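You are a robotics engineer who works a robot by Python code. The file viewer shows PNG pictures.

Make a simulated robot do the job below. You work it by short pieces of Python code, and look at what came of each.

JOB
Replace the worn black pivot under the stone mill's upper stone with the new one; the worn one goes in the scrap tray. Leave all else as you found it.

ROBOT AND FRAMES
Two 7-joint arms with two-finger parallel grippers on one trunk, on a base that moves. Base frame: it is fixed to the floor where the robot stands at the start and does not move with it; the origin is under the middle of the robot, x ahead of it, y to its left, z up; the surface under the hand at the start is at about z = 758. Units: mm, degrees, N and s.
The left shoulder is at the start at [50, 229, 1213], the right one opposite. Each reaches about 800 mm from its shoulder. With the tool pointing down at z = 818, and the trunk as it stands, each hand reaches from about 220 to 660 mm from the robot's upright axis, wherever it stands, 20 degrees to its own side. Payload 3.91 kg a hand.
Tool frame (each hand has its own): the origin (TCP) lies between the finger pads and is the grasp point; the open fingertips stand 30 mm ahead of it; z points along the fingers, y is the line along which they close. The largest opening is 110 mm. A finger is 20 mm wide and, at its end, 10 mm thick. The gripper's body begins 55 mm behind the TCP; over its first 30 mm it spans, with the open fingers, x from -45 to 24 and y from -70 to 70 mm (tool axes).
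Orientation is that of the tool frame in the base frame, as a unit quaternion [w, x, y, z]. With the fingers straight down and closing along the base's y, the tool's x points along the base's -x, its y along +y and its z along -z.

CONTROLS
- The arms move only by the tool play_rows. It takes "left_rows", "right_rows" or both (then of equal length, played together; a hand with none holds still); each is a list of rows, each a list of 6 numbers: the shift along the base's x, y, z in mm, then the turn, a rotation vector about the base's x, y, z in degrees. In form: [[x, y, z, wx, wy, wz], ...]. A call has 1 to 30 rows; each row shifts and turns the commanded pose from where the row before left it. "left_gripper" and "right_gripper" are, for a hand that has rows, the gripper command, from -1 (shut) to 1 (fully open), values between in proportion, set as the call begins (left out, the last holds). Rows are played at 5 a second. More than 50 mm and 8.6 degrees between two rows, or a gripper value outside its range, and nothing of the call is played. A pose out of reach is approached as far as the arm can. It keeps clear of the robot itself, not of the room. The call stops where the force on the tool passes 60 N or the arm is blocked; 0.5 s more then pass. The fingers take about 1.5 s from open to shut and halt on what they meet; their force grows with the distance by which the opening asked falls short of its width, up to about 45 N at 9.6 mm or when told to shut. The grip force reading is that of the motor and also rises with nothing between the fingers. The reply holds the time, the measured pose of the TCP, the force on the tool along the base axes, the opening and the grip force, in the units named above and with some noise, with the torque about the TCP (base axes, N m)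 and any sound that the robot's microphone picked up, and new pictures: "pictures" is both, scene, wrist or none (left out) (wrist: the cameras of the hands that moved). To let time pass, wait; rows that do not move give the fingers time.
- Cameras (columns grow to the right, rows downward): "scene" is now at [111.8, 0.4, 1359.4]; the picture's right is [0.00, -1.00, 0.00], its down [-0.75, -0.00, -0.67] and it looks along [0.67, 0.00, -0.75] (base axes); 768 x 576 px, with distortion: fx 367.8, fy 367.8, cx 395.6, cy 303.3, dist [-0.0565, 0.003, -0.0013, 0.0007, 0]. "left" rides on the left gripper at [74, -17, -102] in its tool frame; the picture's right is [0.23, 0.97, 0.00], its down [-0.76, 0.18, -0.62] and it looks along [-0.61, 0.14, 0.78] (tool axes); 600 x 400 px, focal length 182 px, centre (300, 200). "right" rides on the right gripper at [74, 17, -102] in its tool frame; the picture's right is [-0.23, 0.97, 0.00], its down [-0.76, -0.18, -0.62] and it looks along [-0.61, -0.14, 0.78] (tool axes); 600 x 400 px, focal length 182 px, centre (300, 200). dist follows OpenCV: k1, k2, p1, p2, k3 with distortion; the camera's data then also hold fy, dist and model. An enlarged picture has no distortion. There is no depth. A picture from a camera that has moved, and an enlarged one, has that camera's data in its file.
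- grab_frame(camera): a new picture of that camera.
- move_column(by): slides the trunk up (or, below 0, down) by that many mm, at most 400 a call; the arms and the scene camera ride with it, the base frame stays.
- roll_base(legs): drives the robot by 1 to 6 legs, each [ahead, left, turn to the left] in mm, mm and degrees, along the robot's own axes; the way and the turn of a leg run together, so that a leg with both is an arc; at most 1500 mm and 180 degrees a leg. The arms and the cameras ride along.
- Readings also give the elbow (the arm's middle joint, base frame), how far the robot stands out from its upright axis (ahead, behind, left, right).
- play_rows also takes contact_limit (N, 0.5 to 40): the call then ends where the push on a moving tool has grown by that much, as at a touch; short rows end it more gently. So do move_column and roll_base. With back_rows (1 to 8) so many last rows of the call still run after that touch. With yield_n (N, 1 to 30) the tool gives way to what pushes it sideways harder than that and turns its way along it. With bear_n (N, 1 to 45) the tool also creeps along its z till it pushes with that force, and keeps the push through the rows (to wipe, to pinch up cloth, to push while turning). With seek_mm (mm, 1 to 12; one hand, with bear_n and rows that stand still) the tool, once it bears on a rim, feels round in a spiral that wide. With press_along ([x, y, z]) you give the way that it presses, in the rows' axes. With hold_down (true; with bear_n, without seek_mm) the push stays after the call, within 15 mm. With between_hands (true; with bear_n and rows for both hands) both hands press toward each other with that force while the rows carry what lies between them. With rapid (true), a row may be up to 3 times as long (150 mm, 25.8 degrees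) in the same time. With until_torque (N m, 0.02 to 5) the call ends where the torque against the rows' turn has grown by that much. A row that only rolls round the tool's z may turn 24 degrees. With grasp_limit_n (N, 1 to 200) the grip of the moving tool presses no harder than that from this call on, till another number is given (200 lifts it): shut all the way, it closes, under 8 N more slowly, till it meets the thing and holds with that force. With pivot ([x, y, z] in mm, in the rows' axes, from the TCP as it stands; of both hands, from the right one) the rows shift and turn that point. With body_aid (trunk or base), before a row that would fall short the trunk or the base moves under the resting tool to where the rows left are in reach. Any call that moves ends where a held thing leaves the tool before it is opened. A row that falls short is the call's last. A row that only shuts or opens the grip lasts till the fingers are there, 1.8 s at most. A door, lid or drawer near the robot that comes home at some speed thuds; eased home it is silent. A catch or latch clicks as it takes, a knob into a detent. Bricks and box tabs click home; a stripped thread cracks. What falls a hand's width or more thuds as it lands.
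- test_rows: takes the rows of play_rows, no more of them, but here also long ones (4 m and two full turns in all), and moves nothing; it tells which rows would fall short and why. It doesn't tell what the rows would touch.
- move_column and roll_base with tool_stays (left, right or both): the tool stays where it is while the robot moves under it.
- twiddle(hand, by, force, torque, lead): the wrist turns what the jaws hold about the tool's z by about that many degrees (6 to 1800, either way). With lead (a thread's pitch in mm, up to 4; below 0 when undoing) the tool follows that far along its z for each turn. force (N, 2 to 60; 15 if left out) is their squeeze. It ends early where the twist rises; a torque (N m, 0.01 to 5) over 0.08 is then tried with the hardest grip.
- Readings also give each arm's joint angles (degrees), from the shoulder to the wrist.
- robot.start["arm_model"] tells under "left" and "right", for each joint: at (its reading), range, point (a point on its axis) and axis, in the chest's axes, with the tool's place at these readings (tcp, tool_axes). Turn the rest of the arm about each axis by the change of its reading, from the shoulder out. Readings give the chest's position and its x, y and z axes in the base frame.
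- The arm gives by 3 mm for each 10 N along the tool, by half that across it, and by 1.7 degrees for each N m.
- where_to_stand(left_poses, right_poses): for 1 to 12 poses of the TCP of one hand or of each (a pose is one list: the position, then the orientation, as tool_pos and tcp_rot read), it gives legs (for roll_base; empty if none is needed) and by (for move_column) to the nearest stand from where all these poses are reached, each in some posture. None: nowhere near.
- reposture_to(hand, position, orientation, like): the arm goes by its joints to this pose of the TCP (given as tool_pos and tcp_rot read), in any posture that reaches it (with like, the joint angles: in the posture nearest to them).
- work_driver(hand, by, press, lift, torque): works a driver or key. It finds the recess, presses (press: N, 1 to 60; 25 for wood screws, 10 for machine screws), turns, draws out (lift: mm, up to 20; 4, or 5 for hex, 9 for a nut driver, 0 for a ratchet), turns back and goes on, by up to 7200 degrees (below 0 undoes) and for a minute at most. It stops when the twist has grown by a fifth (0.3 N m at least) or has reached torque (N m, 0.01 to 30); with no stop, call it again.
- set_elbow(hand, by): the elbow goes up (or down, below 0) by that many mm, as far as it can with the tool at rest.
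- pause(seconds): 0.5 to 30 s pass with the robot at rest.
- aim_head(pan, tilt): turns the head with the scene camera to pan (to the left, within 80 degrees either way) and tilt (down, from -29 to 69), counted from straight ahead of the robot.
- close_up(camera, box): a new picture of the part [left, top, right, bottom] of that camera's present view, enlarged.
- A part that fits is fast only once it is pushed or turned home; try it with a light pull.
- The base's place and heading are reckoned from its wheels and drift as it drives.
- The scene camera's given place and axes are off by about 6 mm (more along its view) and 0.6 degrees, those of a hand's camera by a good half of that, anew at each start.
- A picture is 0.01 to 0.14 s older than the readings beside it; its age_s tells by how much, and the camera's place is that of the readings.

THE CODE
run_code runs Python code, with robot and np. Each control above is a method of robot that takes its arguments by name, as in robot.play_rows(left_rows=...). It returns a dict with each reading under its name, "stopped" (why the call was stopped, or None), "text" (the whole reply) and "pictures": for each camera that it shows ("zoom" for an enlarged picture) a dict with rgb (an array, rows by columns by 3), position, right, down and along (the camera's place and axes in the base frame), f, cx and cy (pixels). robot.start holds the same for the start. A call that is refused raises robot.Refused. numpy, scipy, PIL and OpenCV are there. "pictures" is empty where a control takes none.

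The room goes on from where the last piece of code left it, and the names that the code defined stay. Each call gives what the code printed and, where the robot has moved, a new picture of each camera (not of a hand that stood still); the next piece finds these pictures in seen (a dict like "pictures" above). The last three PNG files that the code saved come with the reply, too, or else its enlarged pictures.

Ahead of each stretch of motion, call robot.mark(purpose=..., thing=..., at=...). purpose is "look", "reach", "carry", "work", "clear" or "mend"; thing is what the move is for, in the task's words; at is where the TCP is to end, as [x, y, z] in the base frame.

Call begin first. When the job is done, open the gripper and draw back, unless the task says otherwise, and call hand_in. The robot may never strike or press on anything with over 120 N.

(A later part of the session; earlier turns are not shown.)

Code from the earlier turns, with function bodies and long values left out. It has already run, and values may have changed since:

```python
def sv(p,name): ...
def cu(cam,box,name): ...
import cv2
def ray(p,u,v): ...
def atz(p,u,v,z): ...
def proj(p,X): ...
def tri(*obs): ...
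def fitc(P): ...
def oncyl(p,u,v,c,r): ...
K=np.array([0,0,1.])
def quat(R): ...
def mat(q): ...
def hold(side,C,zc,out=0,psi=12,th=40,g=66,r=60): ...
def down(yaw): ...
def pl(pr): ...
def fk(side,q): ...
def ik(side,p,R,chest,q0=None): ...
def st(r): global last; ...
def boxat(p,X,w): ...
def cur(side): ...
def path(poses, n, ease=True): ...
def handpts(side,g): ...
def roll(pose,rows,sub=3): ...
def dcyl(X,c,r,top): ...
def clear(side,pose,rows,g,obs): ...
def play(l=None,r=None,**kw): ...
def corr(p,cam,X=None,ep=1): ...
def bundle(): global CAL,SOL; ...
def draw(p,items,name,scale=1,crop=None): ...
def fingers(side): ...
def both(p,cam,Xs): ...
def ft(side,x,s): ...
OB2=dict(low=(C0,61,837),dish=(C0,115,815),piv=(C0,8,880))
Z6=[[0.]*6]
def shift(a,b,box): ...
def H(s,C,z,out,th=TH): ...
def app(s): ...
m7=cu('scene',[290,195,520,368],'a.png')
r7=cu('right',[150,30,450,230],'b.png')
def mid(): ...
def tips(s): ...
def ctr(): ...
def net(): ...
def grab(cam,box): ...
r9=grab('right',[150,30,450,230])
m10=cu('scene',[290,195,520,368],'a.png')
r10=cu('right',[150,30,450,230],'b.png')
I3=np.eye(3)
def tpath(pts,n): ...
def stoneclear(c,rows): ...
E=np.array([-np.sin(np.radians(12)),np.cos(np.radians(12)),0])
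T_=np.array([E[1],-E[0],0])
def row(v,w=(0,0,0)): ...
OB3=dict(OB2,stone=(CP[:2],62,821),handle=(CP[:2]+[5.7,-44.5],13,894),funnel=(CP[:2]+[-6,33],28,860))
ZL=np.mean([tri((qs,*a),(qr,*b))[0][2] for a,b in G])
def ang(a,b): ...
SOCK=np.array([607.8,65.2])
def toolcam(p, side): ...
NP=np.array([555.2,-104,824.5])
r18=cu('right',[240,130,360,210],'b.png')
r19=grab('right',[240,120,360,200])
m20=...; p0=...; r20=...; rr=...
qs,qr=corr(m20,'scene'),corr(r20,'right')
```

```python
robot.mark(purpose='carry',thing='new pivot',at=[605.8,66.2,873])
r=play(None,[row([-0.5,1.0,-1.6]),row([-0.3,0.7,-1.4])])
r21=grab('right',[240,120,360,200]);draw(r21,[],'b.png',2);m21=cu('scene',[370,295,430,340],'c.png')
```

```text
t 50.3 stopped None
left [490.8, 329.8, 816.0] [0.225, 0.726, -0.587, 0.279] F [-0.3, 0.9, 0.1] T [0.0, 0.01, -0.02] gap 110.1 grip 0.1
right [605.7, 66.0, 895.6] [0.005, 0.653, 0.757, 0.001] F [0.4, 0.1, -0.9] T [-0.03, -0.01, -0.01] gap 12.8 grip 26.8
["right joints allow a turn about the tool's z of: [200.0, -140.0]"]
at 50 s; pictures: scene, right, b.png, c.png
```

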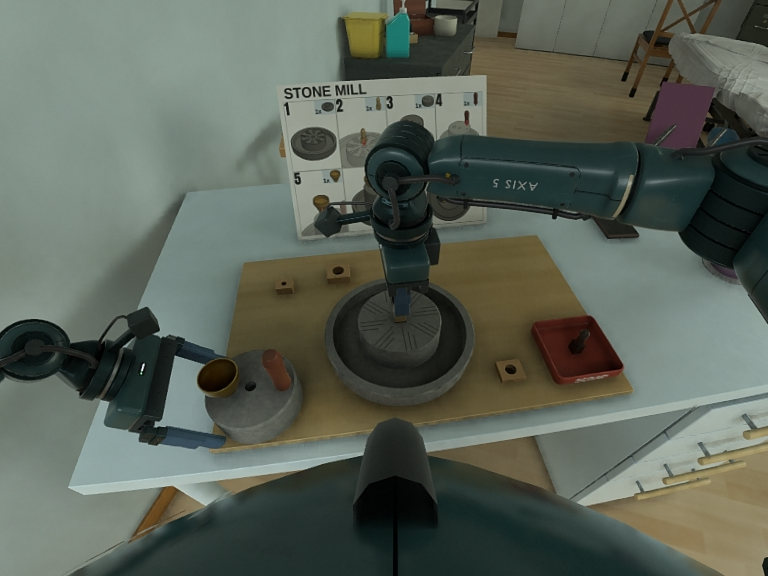

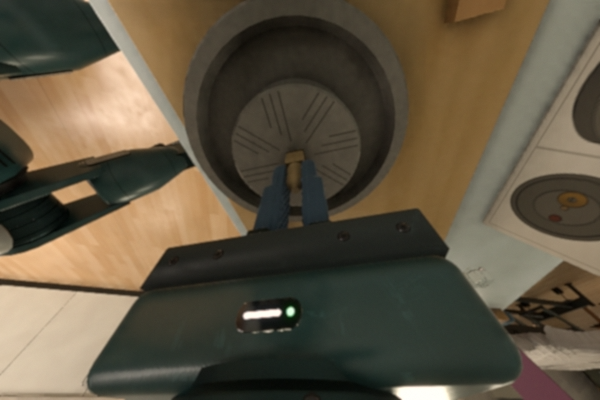

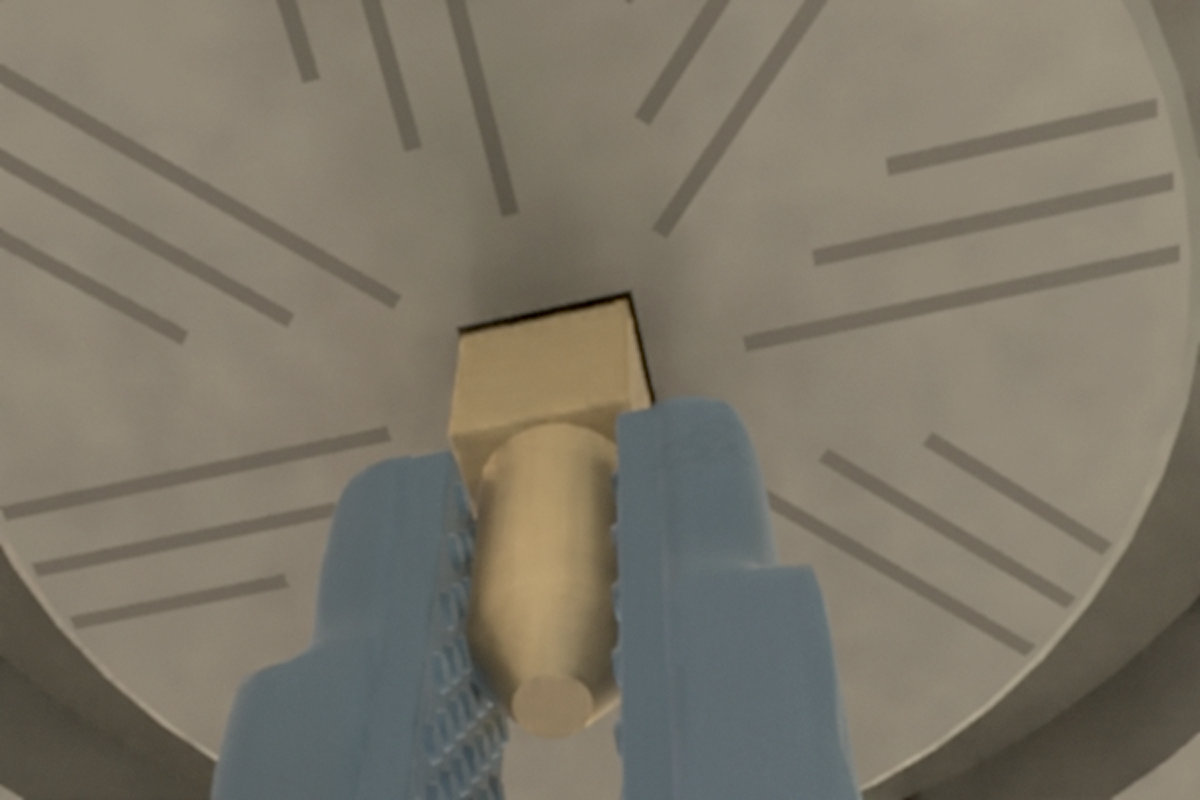

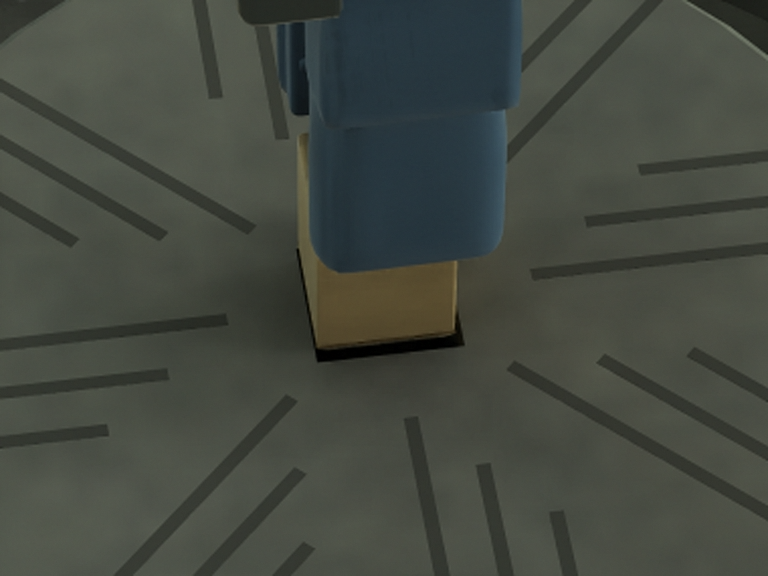

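```python
robot.mark(purpose='work',thing='new pivot',at=[605.7,65.8,873])
r=play(None,[row([0,-0.25,-1]),row([0,0,-2])]+[row(-4*K)]*4+[row(-2*K)]*5,contact_limit=10)
r22=grab('right',[240,130,360,210]);draw(r22,[],'b.png',2);m22=cu('scene',[370,295,430,340],'c.png')
```

```text
t 53.2 stopped stopped in row 11 (right hand): the force on the tool changed by as much as was asked; the commanded pose now lies on the row's line, as far along as the tool got
left [490.7, 329.6, 816.1] [0.225, 0.726, -0.587, 0.279] F [-0.1, 0.0, 0.6] T [0.03, 0.03, 0.0] gap 110.1 grip 0.1
right [607.0, 66.4, 873.4] [0.005, 0.653, 0.757, 0.001] F [-0.2, 0.2, 0.5] T [-0.01, -0.01, 0.01] gap 12.8 grip 27.2
["right joints allow a turn about the tool's z of: [200.0, -140.0]", "stopped in row 11 (right hand): the force on the tool changed by as much as was asked; the commanded pose now lies on the row's line, as far along as the tool got"]
at 53 s; pictures: scene, right, b.png, c.png
```

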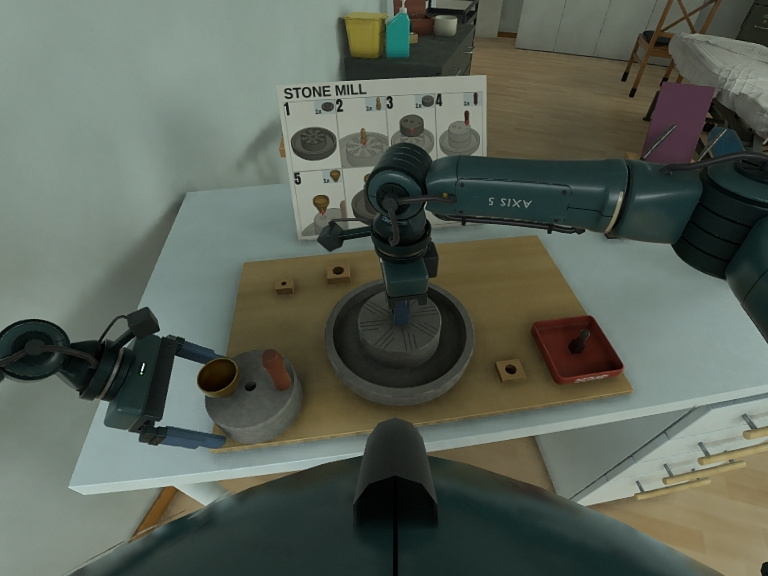

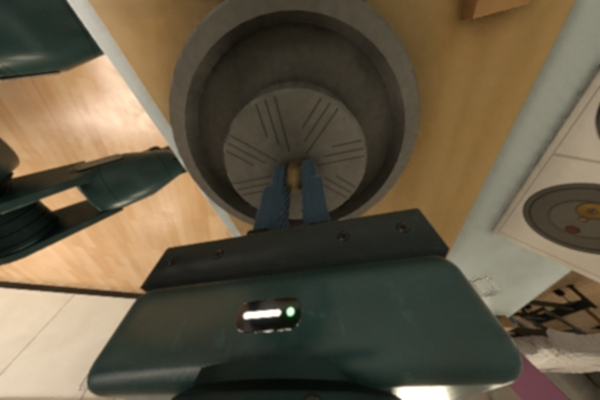

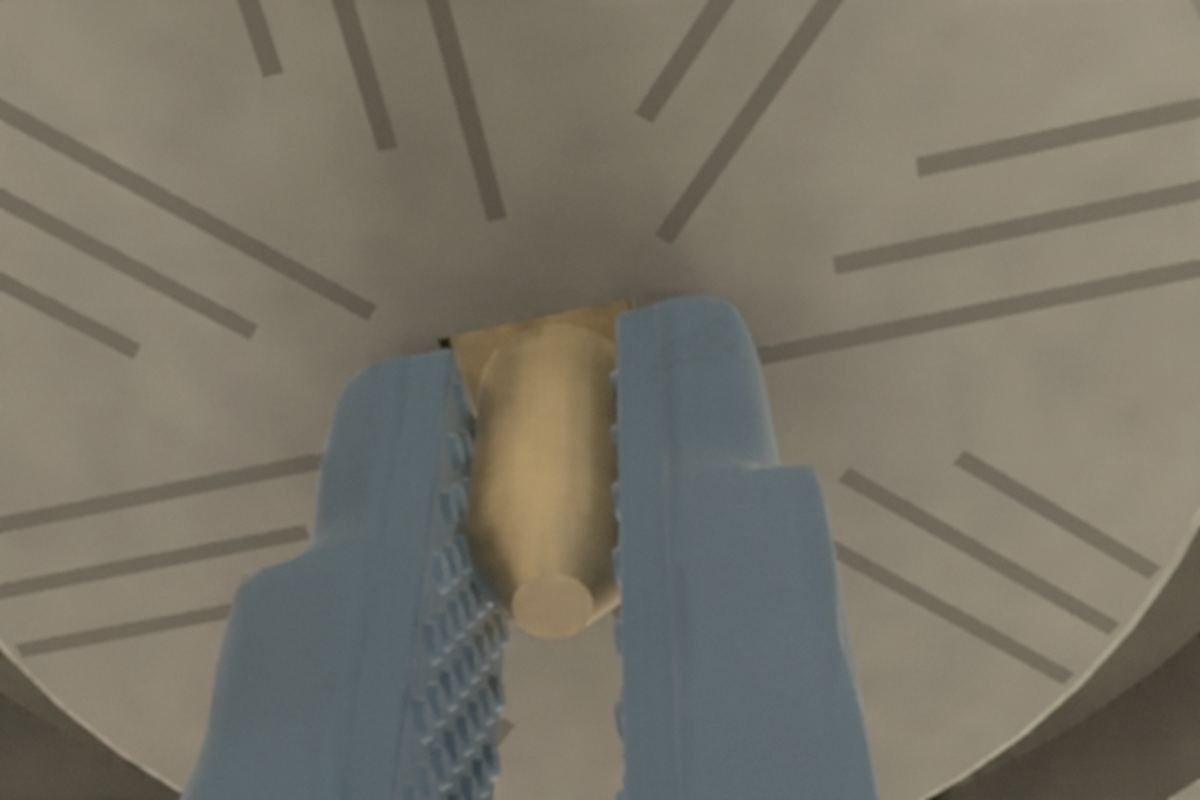

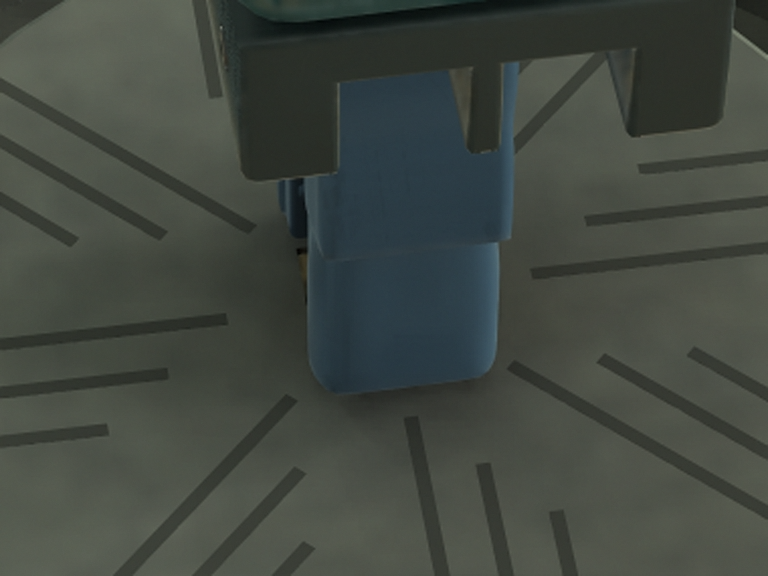

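```python
p0,R0_=cur('right')
robot.mark(purpose='clear',thing='new pivot',at=[float(a) for a in p0])
r=play(None,Z6,right_gripper=-0.5)
CP2=np.array([505.8,270.5]);Rg=H('right',CP2,802.5,6)
p0,R0_=cur('right')
rr=[row(K*10),row(K*18+E*3)]+path([(p0+28*K+3*E,R0_),(np.array([600,85,965.]),None),(np.array([545,130,935.]),None),(Rg[0]-Rg[1][:,2]*70+[0,0,12],None),Rg],13)
OB3['piv']=(SOCK,8,869)
print(clear('right',cur('right'),rr[:5],28,OB3),clear('right',cur('right'),rr[:7],70,OB3),clear('right',cur('right'),rr,110,OB3))
print(robot.test_rows(right_rows=rr)['text'])
```

```text
t 53.7 stopped None
left [490.8, 329.7, 816.2] [0.225, 0.726, -0.587, 0.279] F [-0.9, -0.3, -0.9] T [-0.01, -0.01, 0.07] gap 110.1 grip 0.1
right [606.9, 66.4, 873.3] [0.005, 0.652, 0.758, 0.001] F [0.9, -0.2, -1.0] T [0.03, -0.01, 0.01] gap 27.4 grip 0.1
["right joints allow a turn about the tool's z of: [200.0, -140.0]"]
{'low': 9.4, 'dish': 31.4, 'piv': 5.4, 'stone': 148.0, 'handle': 103.0, 'funnel': 164.5} {'low': 9.2, 'dish': 31.2, 'piv': 26.4, 'stone': 125.9, 'handle': 97.7, 'funnel': 164.5} {'low': 9.1, 'dish': 13.9, 'piv': 29.3, 'stone': 2.8, 'handle': 23.7, 'funnel': 59.4}
every row is in reach
at 54 s; pictures: scene, right
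```

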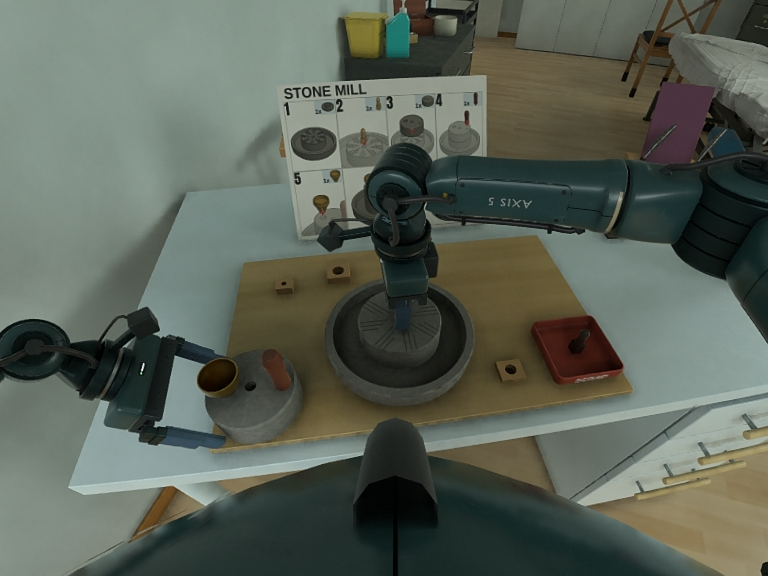

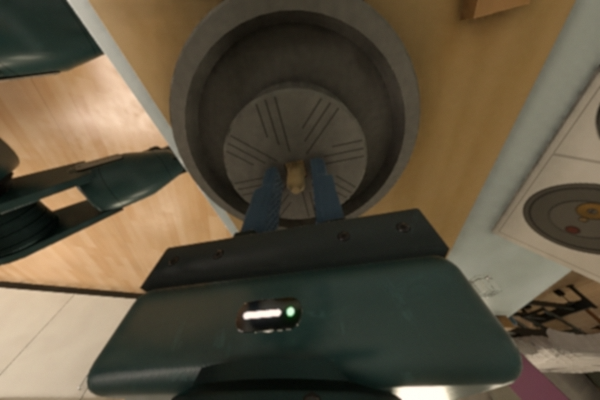

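```python
r23=grab('right',[240,130,360,210]);draw(r23,[],'b.png',2)
```

```text
at 54 s; pictures: b.png
```

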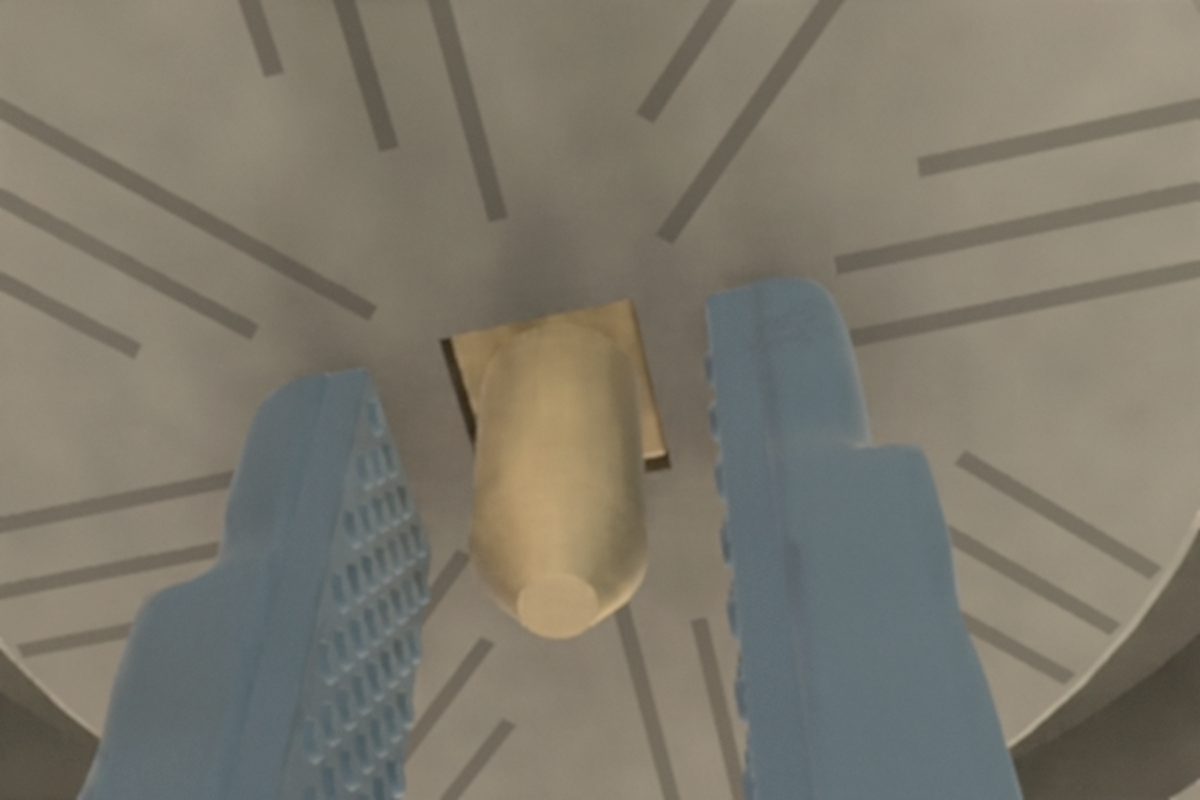

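```python
robot.mark(purpose='reach',thing='upper stone',at=[float(a) for a in Rg[0]])
r=play(None,rr,right_gripper=1,grasp_limit_n=200)
print(Rg[0],H('left',CP2,802.5,6)[0]);print(tips('left'),tips('right'),ctr())
m24=cu('scene',[160,240,480,480],'a.png');r24=cu('right',[150,30,450,230],'b.png')
```

```text
t 57.2 stopped None
left [490.8, 329.8, 816.1] [0.225, 0.726, -0.587, 0.279] F [0.0, 0.2, 0.6] T [0.0, -0.03, 0.0] gap 110.1 grip 0.1
right [519.9, 211.0, 818.2] [-0.281, 0.586, 0.726, 0.225] F [-1.1, -0.8, -0.2] T [0.0, -0.01, -0.02] gap 109.8 grip 0.1
["right joints allow a turn about the tool's z of: [220.0, -140.0]"]
[518.72 209.73 818.1 ] [492.88 331.27 818.1 ]
[[442.76 291.36 800.45]
 [550.41 314.45 800.55]] [[567.67 249.56 802.55]
 [460.37 226.28 802.84]] (array([505.23, 270.53, 801.6 ]), np.float64(64.451600252444))
at 57 s; pictures: scene, right, a.png, b.png
```

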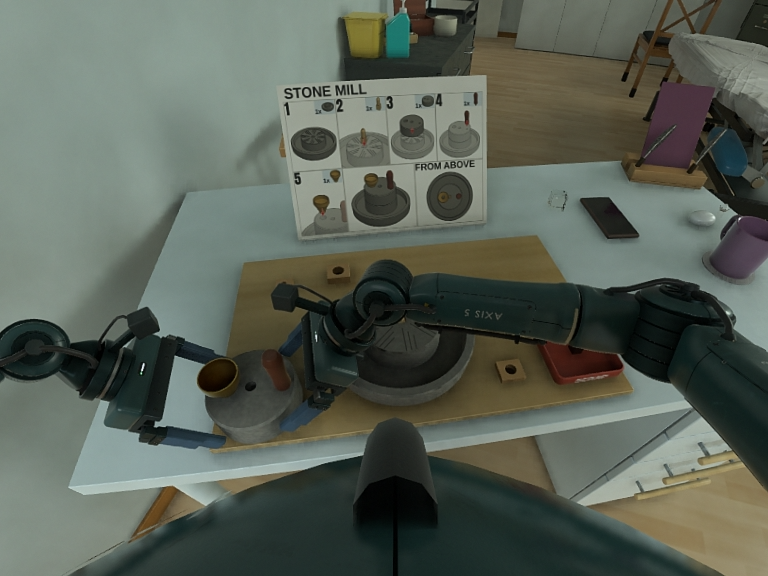

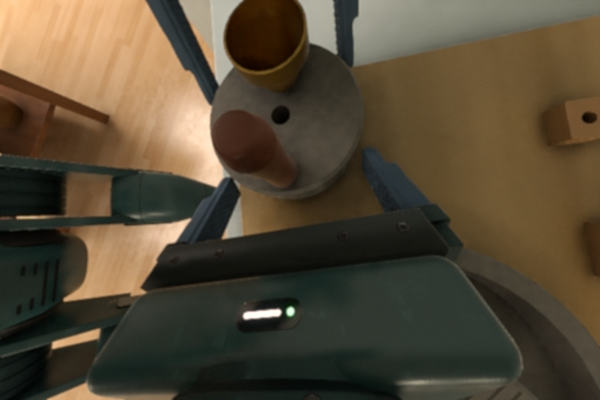

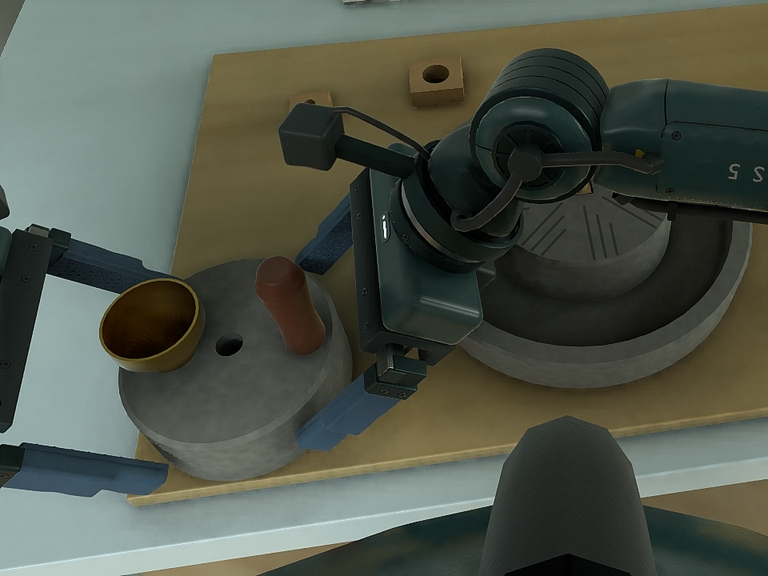

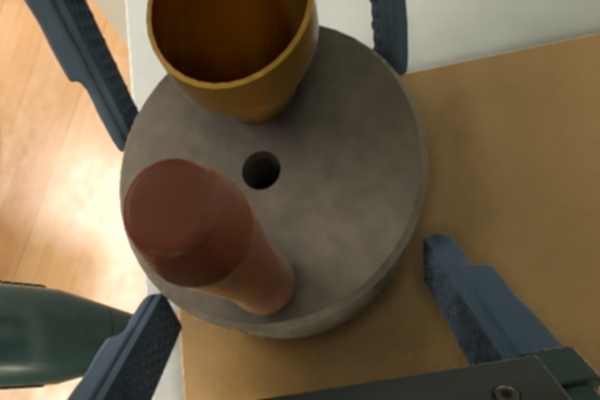

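```python
robot.mark(purpose='reach',thing='upper stone',at=[517.5,217,819])
r=play([row([1.5,0,2])]+Z6*8,[row([-0.8,0,0])]+Z6*8,between_hands=True,bear_n=32,pivot=mid())
print(tips('left'),tips('right'),ctr(),net());r25=grab('right',[150,30,450,230])
if not r['stopped'] and last['left_wrist_force'][1]>22 and last['right_wrist_force'][1]<-22:
    up=Z6*3+[row(K*z) for z in (3,3,4,4)]
    robot.mark(purpose='carry',thing='upper stone',at=[517.5,217,828])
    r=play(up,up,between_hands=True,bear_n=32,pivot=mid(),left_gripper=0.85,right_gripper=0.85)
    print(tips('left'),tips('right'),ctr(),net())
m26=cu('scene',[160,310,380,475],'a.png');r26=cu('right',[150,30,450,230],'b.png');print(shift(r9,r25,(240,155,300,205)),shift(r9,r26,(240,155,300,205)))
```

```text
t 59.1 stopped None
left [493.7, 323.4, 820.2] [0.217, 0.73, -0.591, 0.266] F [-9.9, 30.8, 3.1] T [0.45, 0.1, -0.25] gap 110.2 grip 0.3
right [517.7, 216.4, 819.3] [-0.274, 0.588, 0.73, 0.216] F [0.6, -31.9, 6.3] T [-0.39, -0.01, 0.43] gap 110.1 grip 1.4
["left joints allow a turn about the tool's z of: [110.0, -230.0]", "right joints allow a turn about the tool's z of: [210.0, -140.0]"]
[[445.35 285.57 803.85]
 [553.16 308.41 803.59]] [[565.49 254.78 802.76]
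 [457.98 231.06 803.52]] (array([505.37, 269.98, 803.43]), np.float64(61.66878082785617)) [-9.3 -1.1  9.4]
t 61.2 stopped None
left [495.6, 322.7, 829.6] [0.213, 0.732, -0.592, 0.262] F [-4.5, 30.7, -6.7] T [0.68, 0.18, -0.26] gap 109.6 grip 34.5
right [519.9, 218.0, 824.0] [-0.264, 0.591, 0.733, 0.209] F [5.4, -31.0, -10.4] T [-0.73, -0.17, 0.48] gap 109.5 grip 34.5
["left joints allow a turn about the tool's z of: [110.0, -230.0]", "right joints allow a turn about the tool's z of: [210.0, -140.0]"]
[[447.57 285.07 812.88]
 [554.76 307.93 812.71]] [[567.56 255.83 806.83]
 [460.6  232.4  807.45]] (array([507.53, 270.35, 809.97]), np.float64(61.05672739701391)) [  0.9  -0.3 -17.1]
[1.88 4.21 0.95] [1.23 6.58 0.97]
at 61 s; pictures: scene, right, left, a.png, b.png
```

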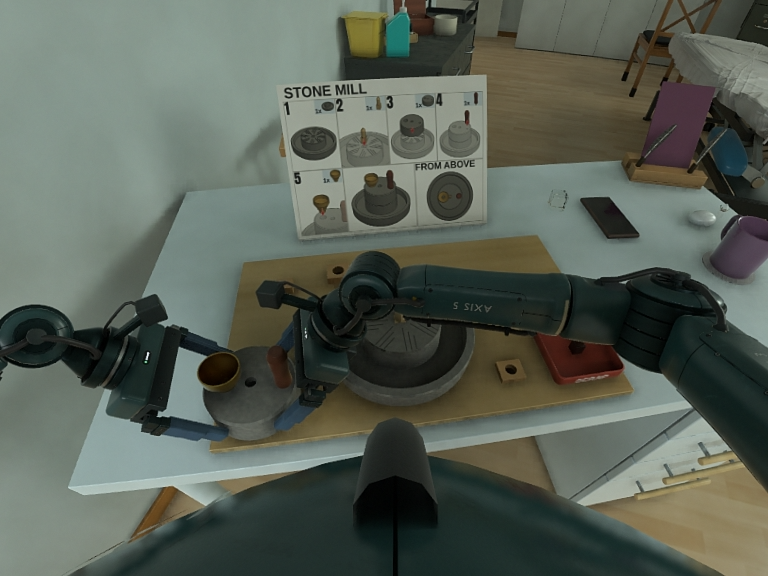

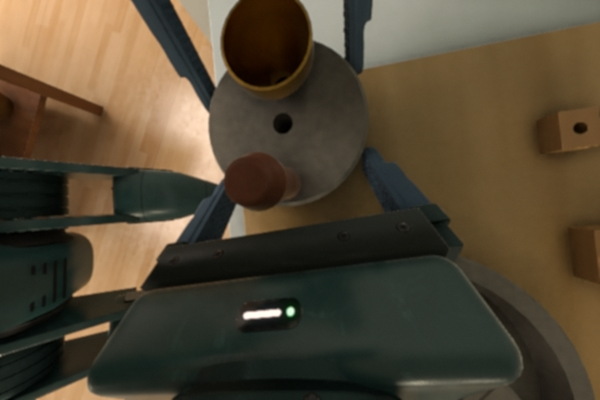

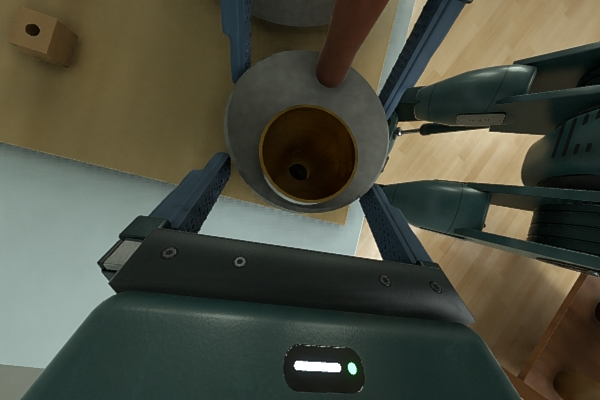

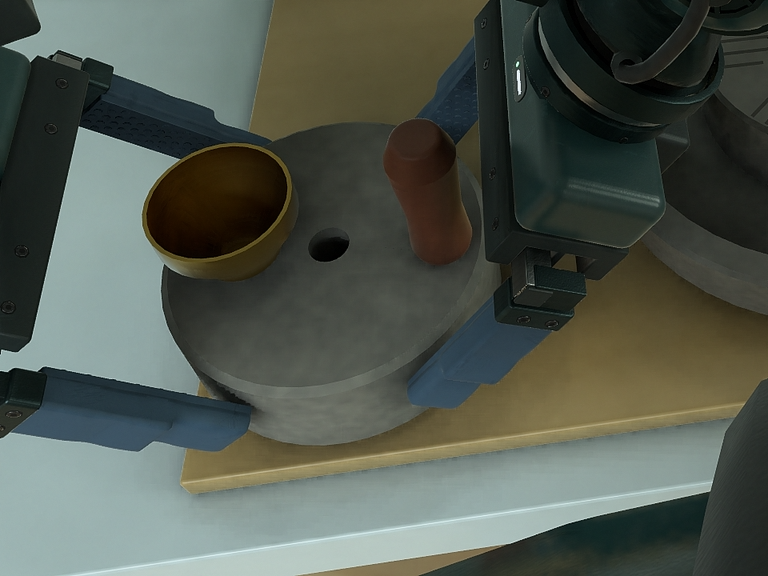

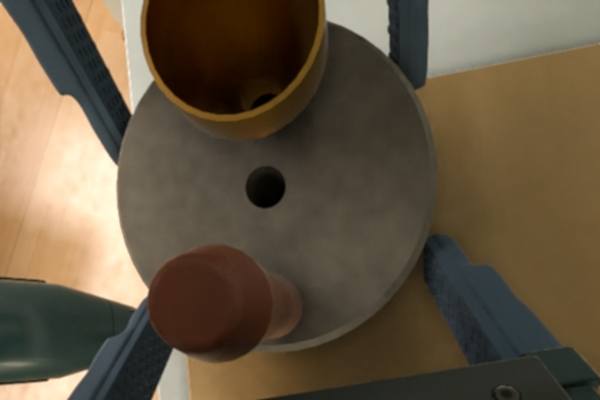

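```python
c=ctr()[0];OB2['piv']=(SOCK,8,869)
rows=tpath([c,[c[0],c[1],900],[c[0],c[1],940],[545,190,935],[607.3,66,934],[607.3,66,918]],30)
print(np.abs(np.array(rows)).max(0),stoneclear(c,rows),clear('right',cur('right'),rows,110,OB2))
dd=np.zeros(30);dd[:3]=2/3;dd[8:24]=-2/16
lr=[row(np.array(x[:3])-K*d) for x,d in zip(rows,dd)];rr=[row(np.array(x[:3])+K*d) for x,d in zip(rows,dd)]
robot.mark(purpose='carry',thing='upper stone',at=[619,13,935])
r=play(lr,rr,between_hands=True,bear_n=32,pivot=mid())
print(tips('left'),tips('right'),ctr(),net())
m27=cu('scene',[290,195,520,368],'a.png');r27=cu('right',[150,30,450,230],'b.png');l27=cu('left',[150,30,450,230],'c.png');print(shift(r9,r27,(240,155,300,205)))
```

```text
[ 7.15 14.6  10.21  0.    0.    0.  ] {'low': 50.0, 'dish': 49.0, 'piv': 18.0} {'low': 27.0, 'dish': 25.3, 'piv': 47.2}
t 67.7 stopped None
left [595.6, 119.6, 934.7] [0.213, 0.733, -0.592, 0.261] F [-5.8, 30.7, -7.3] T [0.69, 0.16, -0.26] gap 106.7 grip 21.7
right [619.8, 8.9, 936.4] [-0.266, 0.594, 0.728, 0.213] F [6.5, -31.0, -7.9] T [-0.73, -0.16, 0.27] gap 106.7 grip 21.3
["left joints allow a turn about the tool's z of: [160.0, -190.0]", "right joints allow a turn about the tool's z of: [270.0, -120.0]"]
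[[548.98  82.26 918.01]
 [653.31 104.59 917.67]] [[666.49  46.04 919.47]
 [562.01  24.41 920.1 ]] (array([607.8 ,  64.35, 918.81]), np.float64(61.121936883725226)) [  0.7  -0.3 -15.2]
[ 1.79 -0.97  0.97]
at 68 s; pictures: scene, right, left, a.png, b.png, c.png
```

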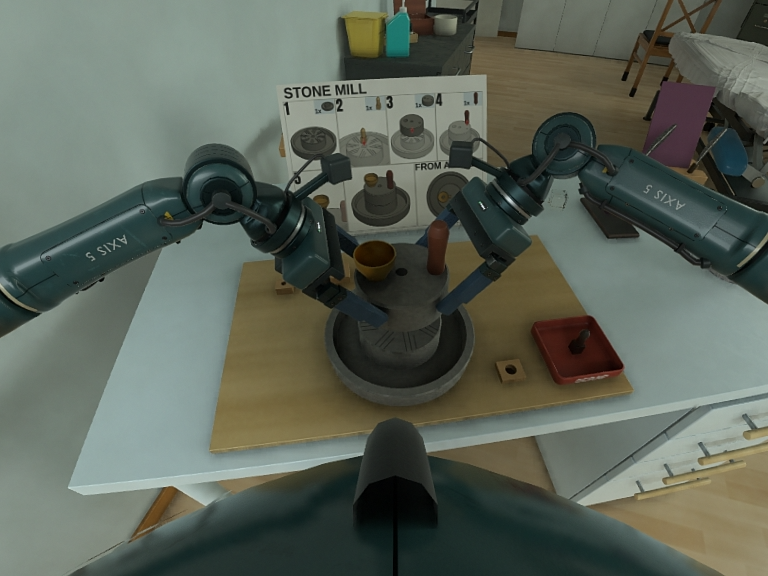

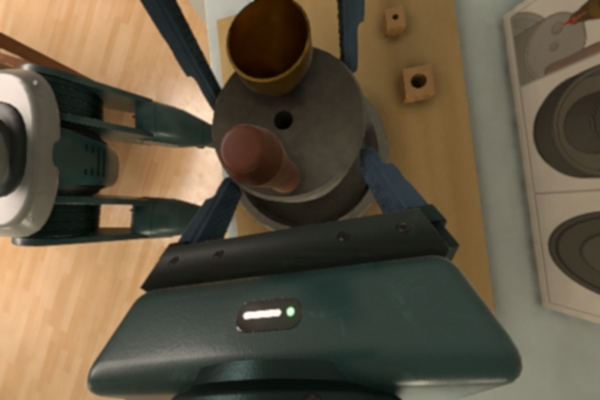

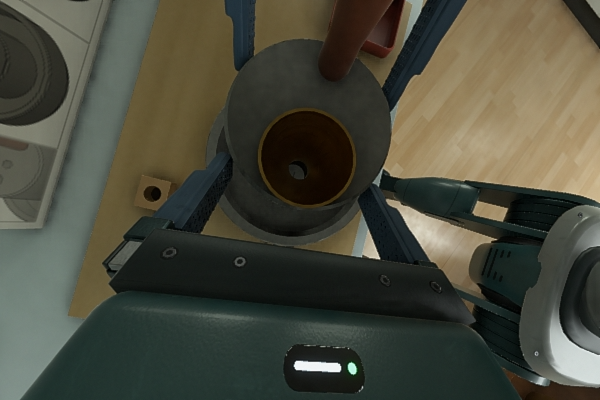

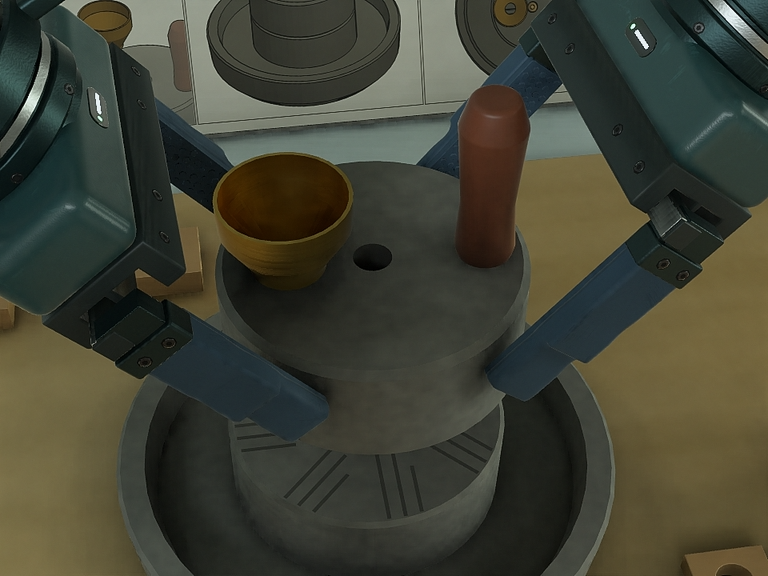

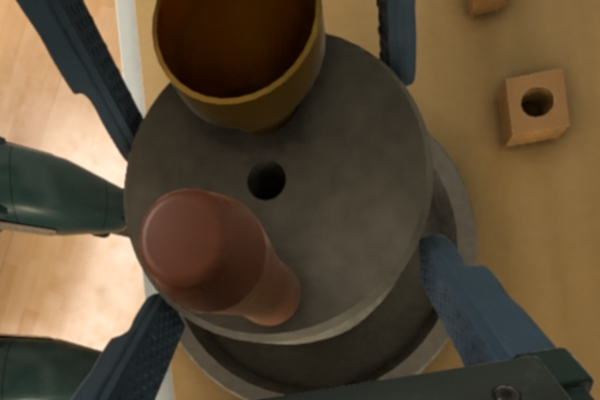

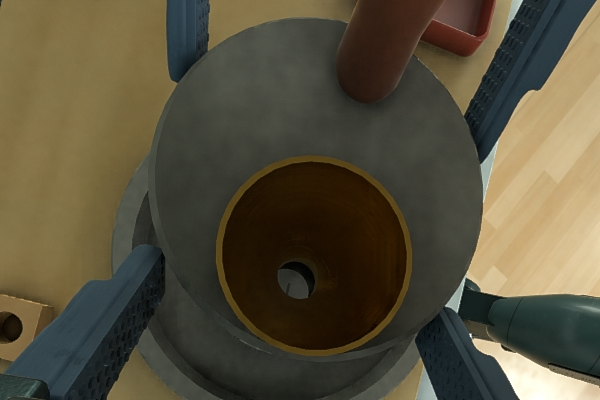

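```python
for ms,rs,h1,h2,t1,t2 in [(m7,r7,(367.5,336),(264,165),(485,201),(178,195)),(m10,r10,(370.5,230),(265,180),(497,68),(178,255)),(m27,r27,(372,257),(266.5,181),(494,103),(183,238))]:
    a,b=corr(ms,'scene'),corr(rs,'right');h=tri((a,*h1),(b,*h2));t=tri((a,*t1),(b,*t2));print(h,t,t[0]-h[0])
a=np.linspace(0,2*np.pi,200)
def circ(c,r_,z): return np.c_[c[0]+r_*np.cos(a),c[1]+r_*np.sin(a),z+0*a]
q=corr(m27,'scene');draw(m27,[(q,circ(SOCK,58.6,ZL),(255,0,0)),(q,circ(SOCK,58.6,937),(0,255,0)),(q,circ(SOCK,7.6,937),(0,255,0)),(q,circ(SOCK,61.5,889.5),(0,255,255))],'a.png',2,(150,120,600,560))
```

```text
(array([608.3 ,  65.77, 887.04]), [0.7, 0.7]) (array([612.58,  21.96, 958.16]), [1.1, 1.1]) [  4.29 -43.8   71.13]
(array([608.19,  64.41, 946.67]), [0.2, 0.2]) (array([ 612.56,   21.13, 1017.38]), [0.6, 0.6]) [  4.36 -43.28  70.71]
(array([607.92,  63.58, 931.7 ]), [0.3, 0.3]) (array([ 611.14,   21.45, 1003.  ]), [0.3, 0.3]) [  3.22 -42.13  71.31]
at 68 s; pictures: a.png
```

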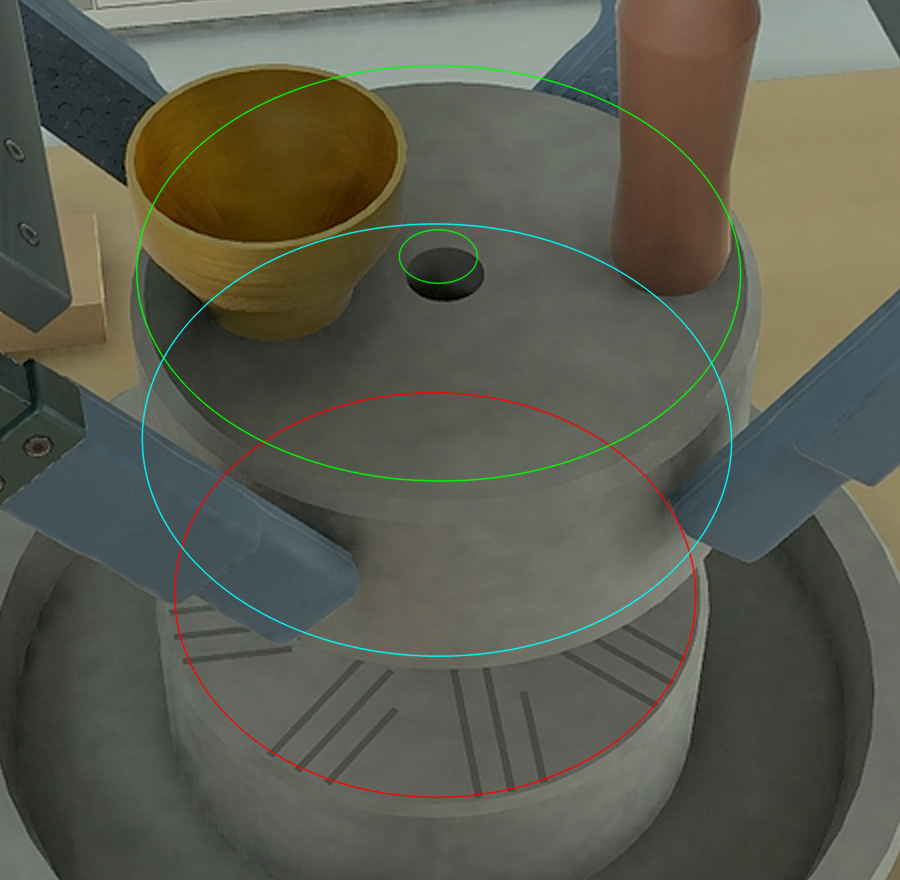

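```python
robot.mark(purpose='carry',thing='upper stone',at=[619.5,11,923])
lr=[row([0,0.9,-4+0.15]),row([0,0.9,-4+0.15]),row([0,0.5,-3+0.1]),row([0,0,-2])];rr=[row([0,0.9,-4-0.15]),row([0,0.9,-4-0.15]),row([0,0.5,-3-0.1]),row([0,0,-2])]
r=play(lr,rr,between_hands=True,bear_n=32,pivot=mid())
print(tips('left'),tips('right'),ctr(),net())
def stonepose():
    m=cu('scene',[290,195,520,368],'a.png');rw=cu('right',[150,30,450,230],'b.png')
    a,b=corr(m,'scene'),corr(rw,'right')
    def track(A,B,c,h):
        A=np.array(A['rgb']).astype(np.uint8);B=np.array(B['rgb']).astype(np.uint8);x,y=int(c[0]),int(c[1])
        x0,y0=max(0,x-h-30),max(0,y-h-30)
        s=cv2.matchTemplate(B[y0:y+h+115,x0:x+h+30],A[y-h:y+h,x-h:x+h],cv2.TM_CCOEFF_NORMED);s=cv2.resize(s,None,fx=4,fy=4,interpolation=cv2.INTER_CUBIC)
        j,i=np.unravel_index(s.argmax(),s.shape);return (i-1.5)/4+x0+h+c[0]-x,(j-1.5)/4+y0+h+c[1]-y
    h=tri((a,*track(m27,m,(372,257),24)),(b,*track(r27,rw,(266.5,181),24)));t=tri((a,*track(m27,m,(494,103),24)),(b,*track(r27,rw,(183,238),42)))
    print('hole',h,'handle',t,t[0]-h[0])
stonepose()
```

```text
t 69.0 stopped None
left [595.9, 123.0, 921.4] [0.211, 0.734, -0.591, 0.258] F [-6.7, 32.3, -8.3] T [0.76, 0.19, -0.27] gap 106.7 grip 21.0
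right [620.0, 11.4, 922.0] [-0.268, 0.593, 0.729, 0.213] F [5.6, -30.9, -6.6] T [-0.69, -0.19, 0.27] gap 106.7 grip 21.7
["left joints allow a turn about the tool's z of: [150.0, -190.0]", "right joints allow a turn about the tool's z of: [270.0, -120.0]"]
[[549.32  85.65 904.61]
 [653.6  108.24 904.1 ]] [[666.53  48.75 905.07]
 [562.12  26.75 905.85]] (array([607.98,  67.37, 904.91]), np.float64(61.348668366793525)) [ -1.1   1.4 -14.9]
hole (array([609.2 ,  66.56, 917.25]), [0.1, 0.1]) handle (array([614.02,  22.92, 991.5 ]), [0.5, 0.5]) [  4.83 -43.64  74.25]
at 69 s; pictures: scene, right, left, a.png, b.png
```

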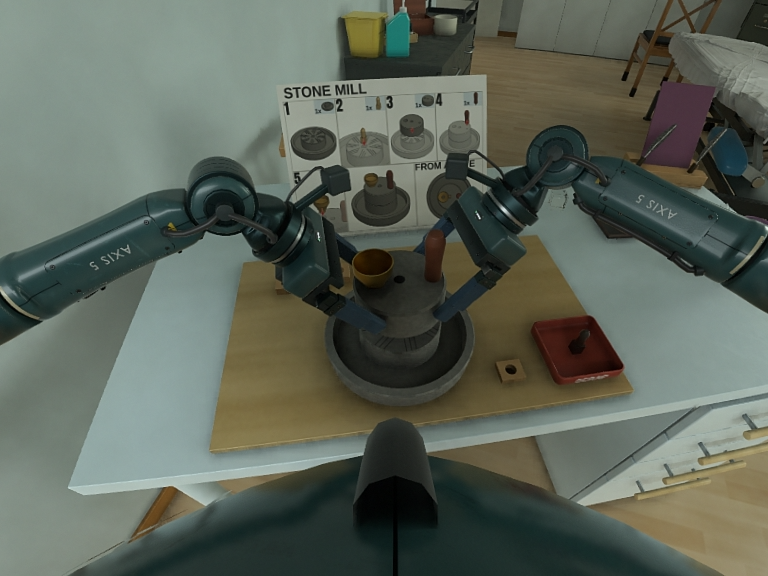

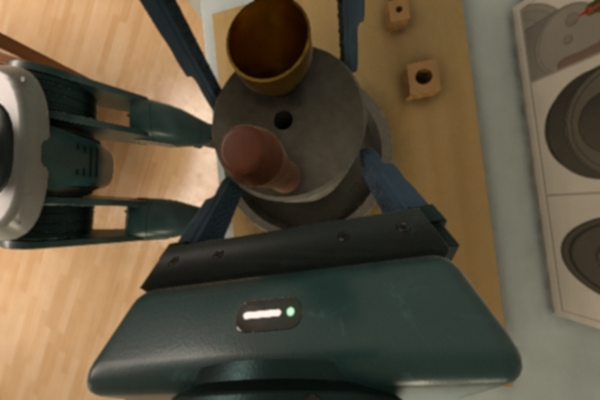

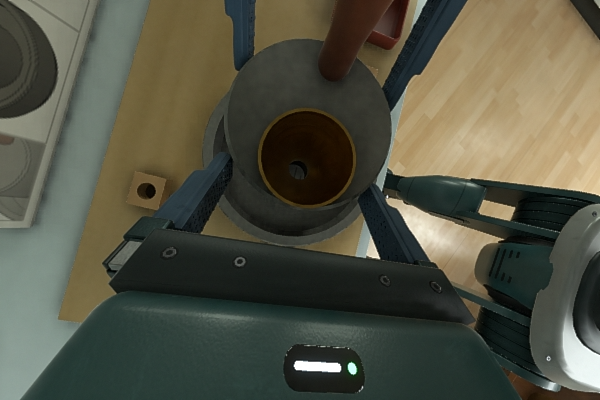

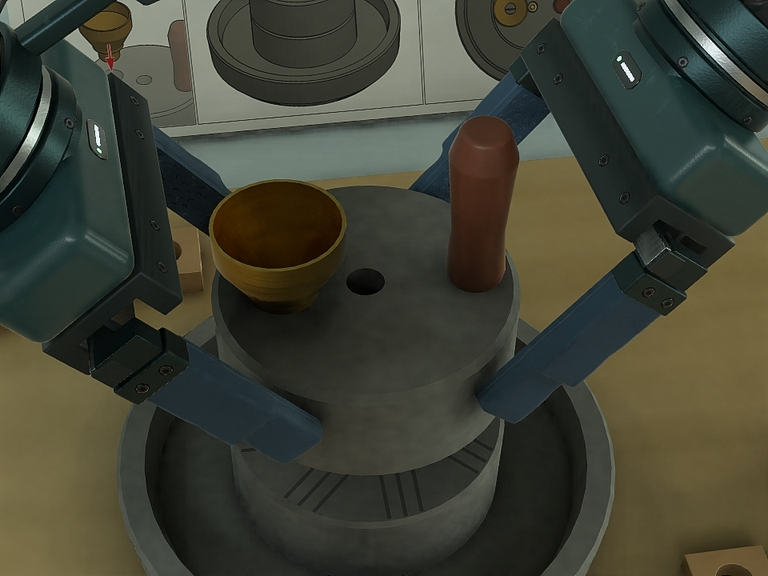

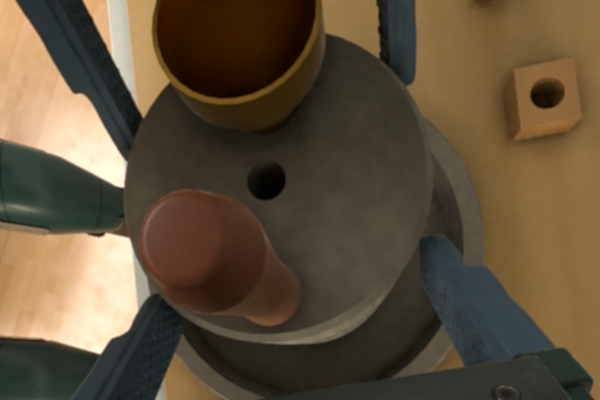

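```python
robot.mark(purpose='carry',thing='upper stone',at=[619.5,11,891])
rows=[row([-0.4,-0.4,-2]),row([-0.2,-0.2,-3])]+[row(-K*z) for z in (3,4,4,4)]
r=play(rows,rows,between_hands=True,bear_n=32,pivot=mid());print(ctr(),net())
if net()[2]<-9 and np.linalg.norm(net()[:2])<10:
    d=ctr()[0][2]-874.5+4.5
    rows=[row(-K*d/6)]*6
    r=play(rows,rows,between_hands=True,bear_n=32,pivot=mid());print(tips('left'),tips('right'),ctr(),net())
stonepose();s29=cu('scene',[350,290,450,365],'c.png')
```

```text
t 70.7 stopped None
left [595.0, 122.4, 901.8] [0.213, 0.733, -0.592, 0.259] F [-6.1, 31.1, -8.1] T [0.73, 0.17, -0.2] gap 106.7 grip 21.6
right [618.0, 10.5, 902.2] [-0.267, 0.594, 0.729, 0.211] F [5.4, -32.1, -7.5] T [-0.7, -0.16, 0.3] gap 106.7 grip 21.5
["left joints allow a turn about the tool's z of: [150.0, -190.0]", "right joints allow a turn about the tool's z of: [270.0, -120.0]"]
(array([606.45,  66.53, 885.21]), np.float64(61.36605589591326)) [ -0.7  -1.  -15.6]
t 72.1 stopped None
left [595.4, 121.6, 890.8] [0.211, 0.732, -0.592, 0.263] F [-5.2, 32.8, -0.7] T [0.5, 0.41, -0.55] gap 106.7 grip 21.4
right [618.5, 10.6, 890.0] [-0.265, 0.594, 0.728, 0.215] F [7.4, -32.7, -1.3] T [-0.65, 0.14, 0.64] gap 106.7 grip 20.7
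["left joints allow a turn about the tool's z of: [150.0, -190.0]", "right joints allow a turn about the tool's z of: [270.0, -120.0]"]
[[548.9   84.23 873.84]
 [653.22 106.64 874.1 ]] [[665.31  47.7  873.31]
 [560.79  26.23 873.5 ]] (array([607.19,  66.23, 873.69]), np.float64(61.129563338542724)) [ 2.2  0.1 -2. ]
hole (array([607.43,  65.65, 886.58]), [0.1, 0.1]) handle (array([613.12,  17.28, 969.18]), [0.6, 0.6]) [  5.69 -48.37  82.6 ]
at 72 s; pictures: scene, right, left, a.png, b.png, c.png
```

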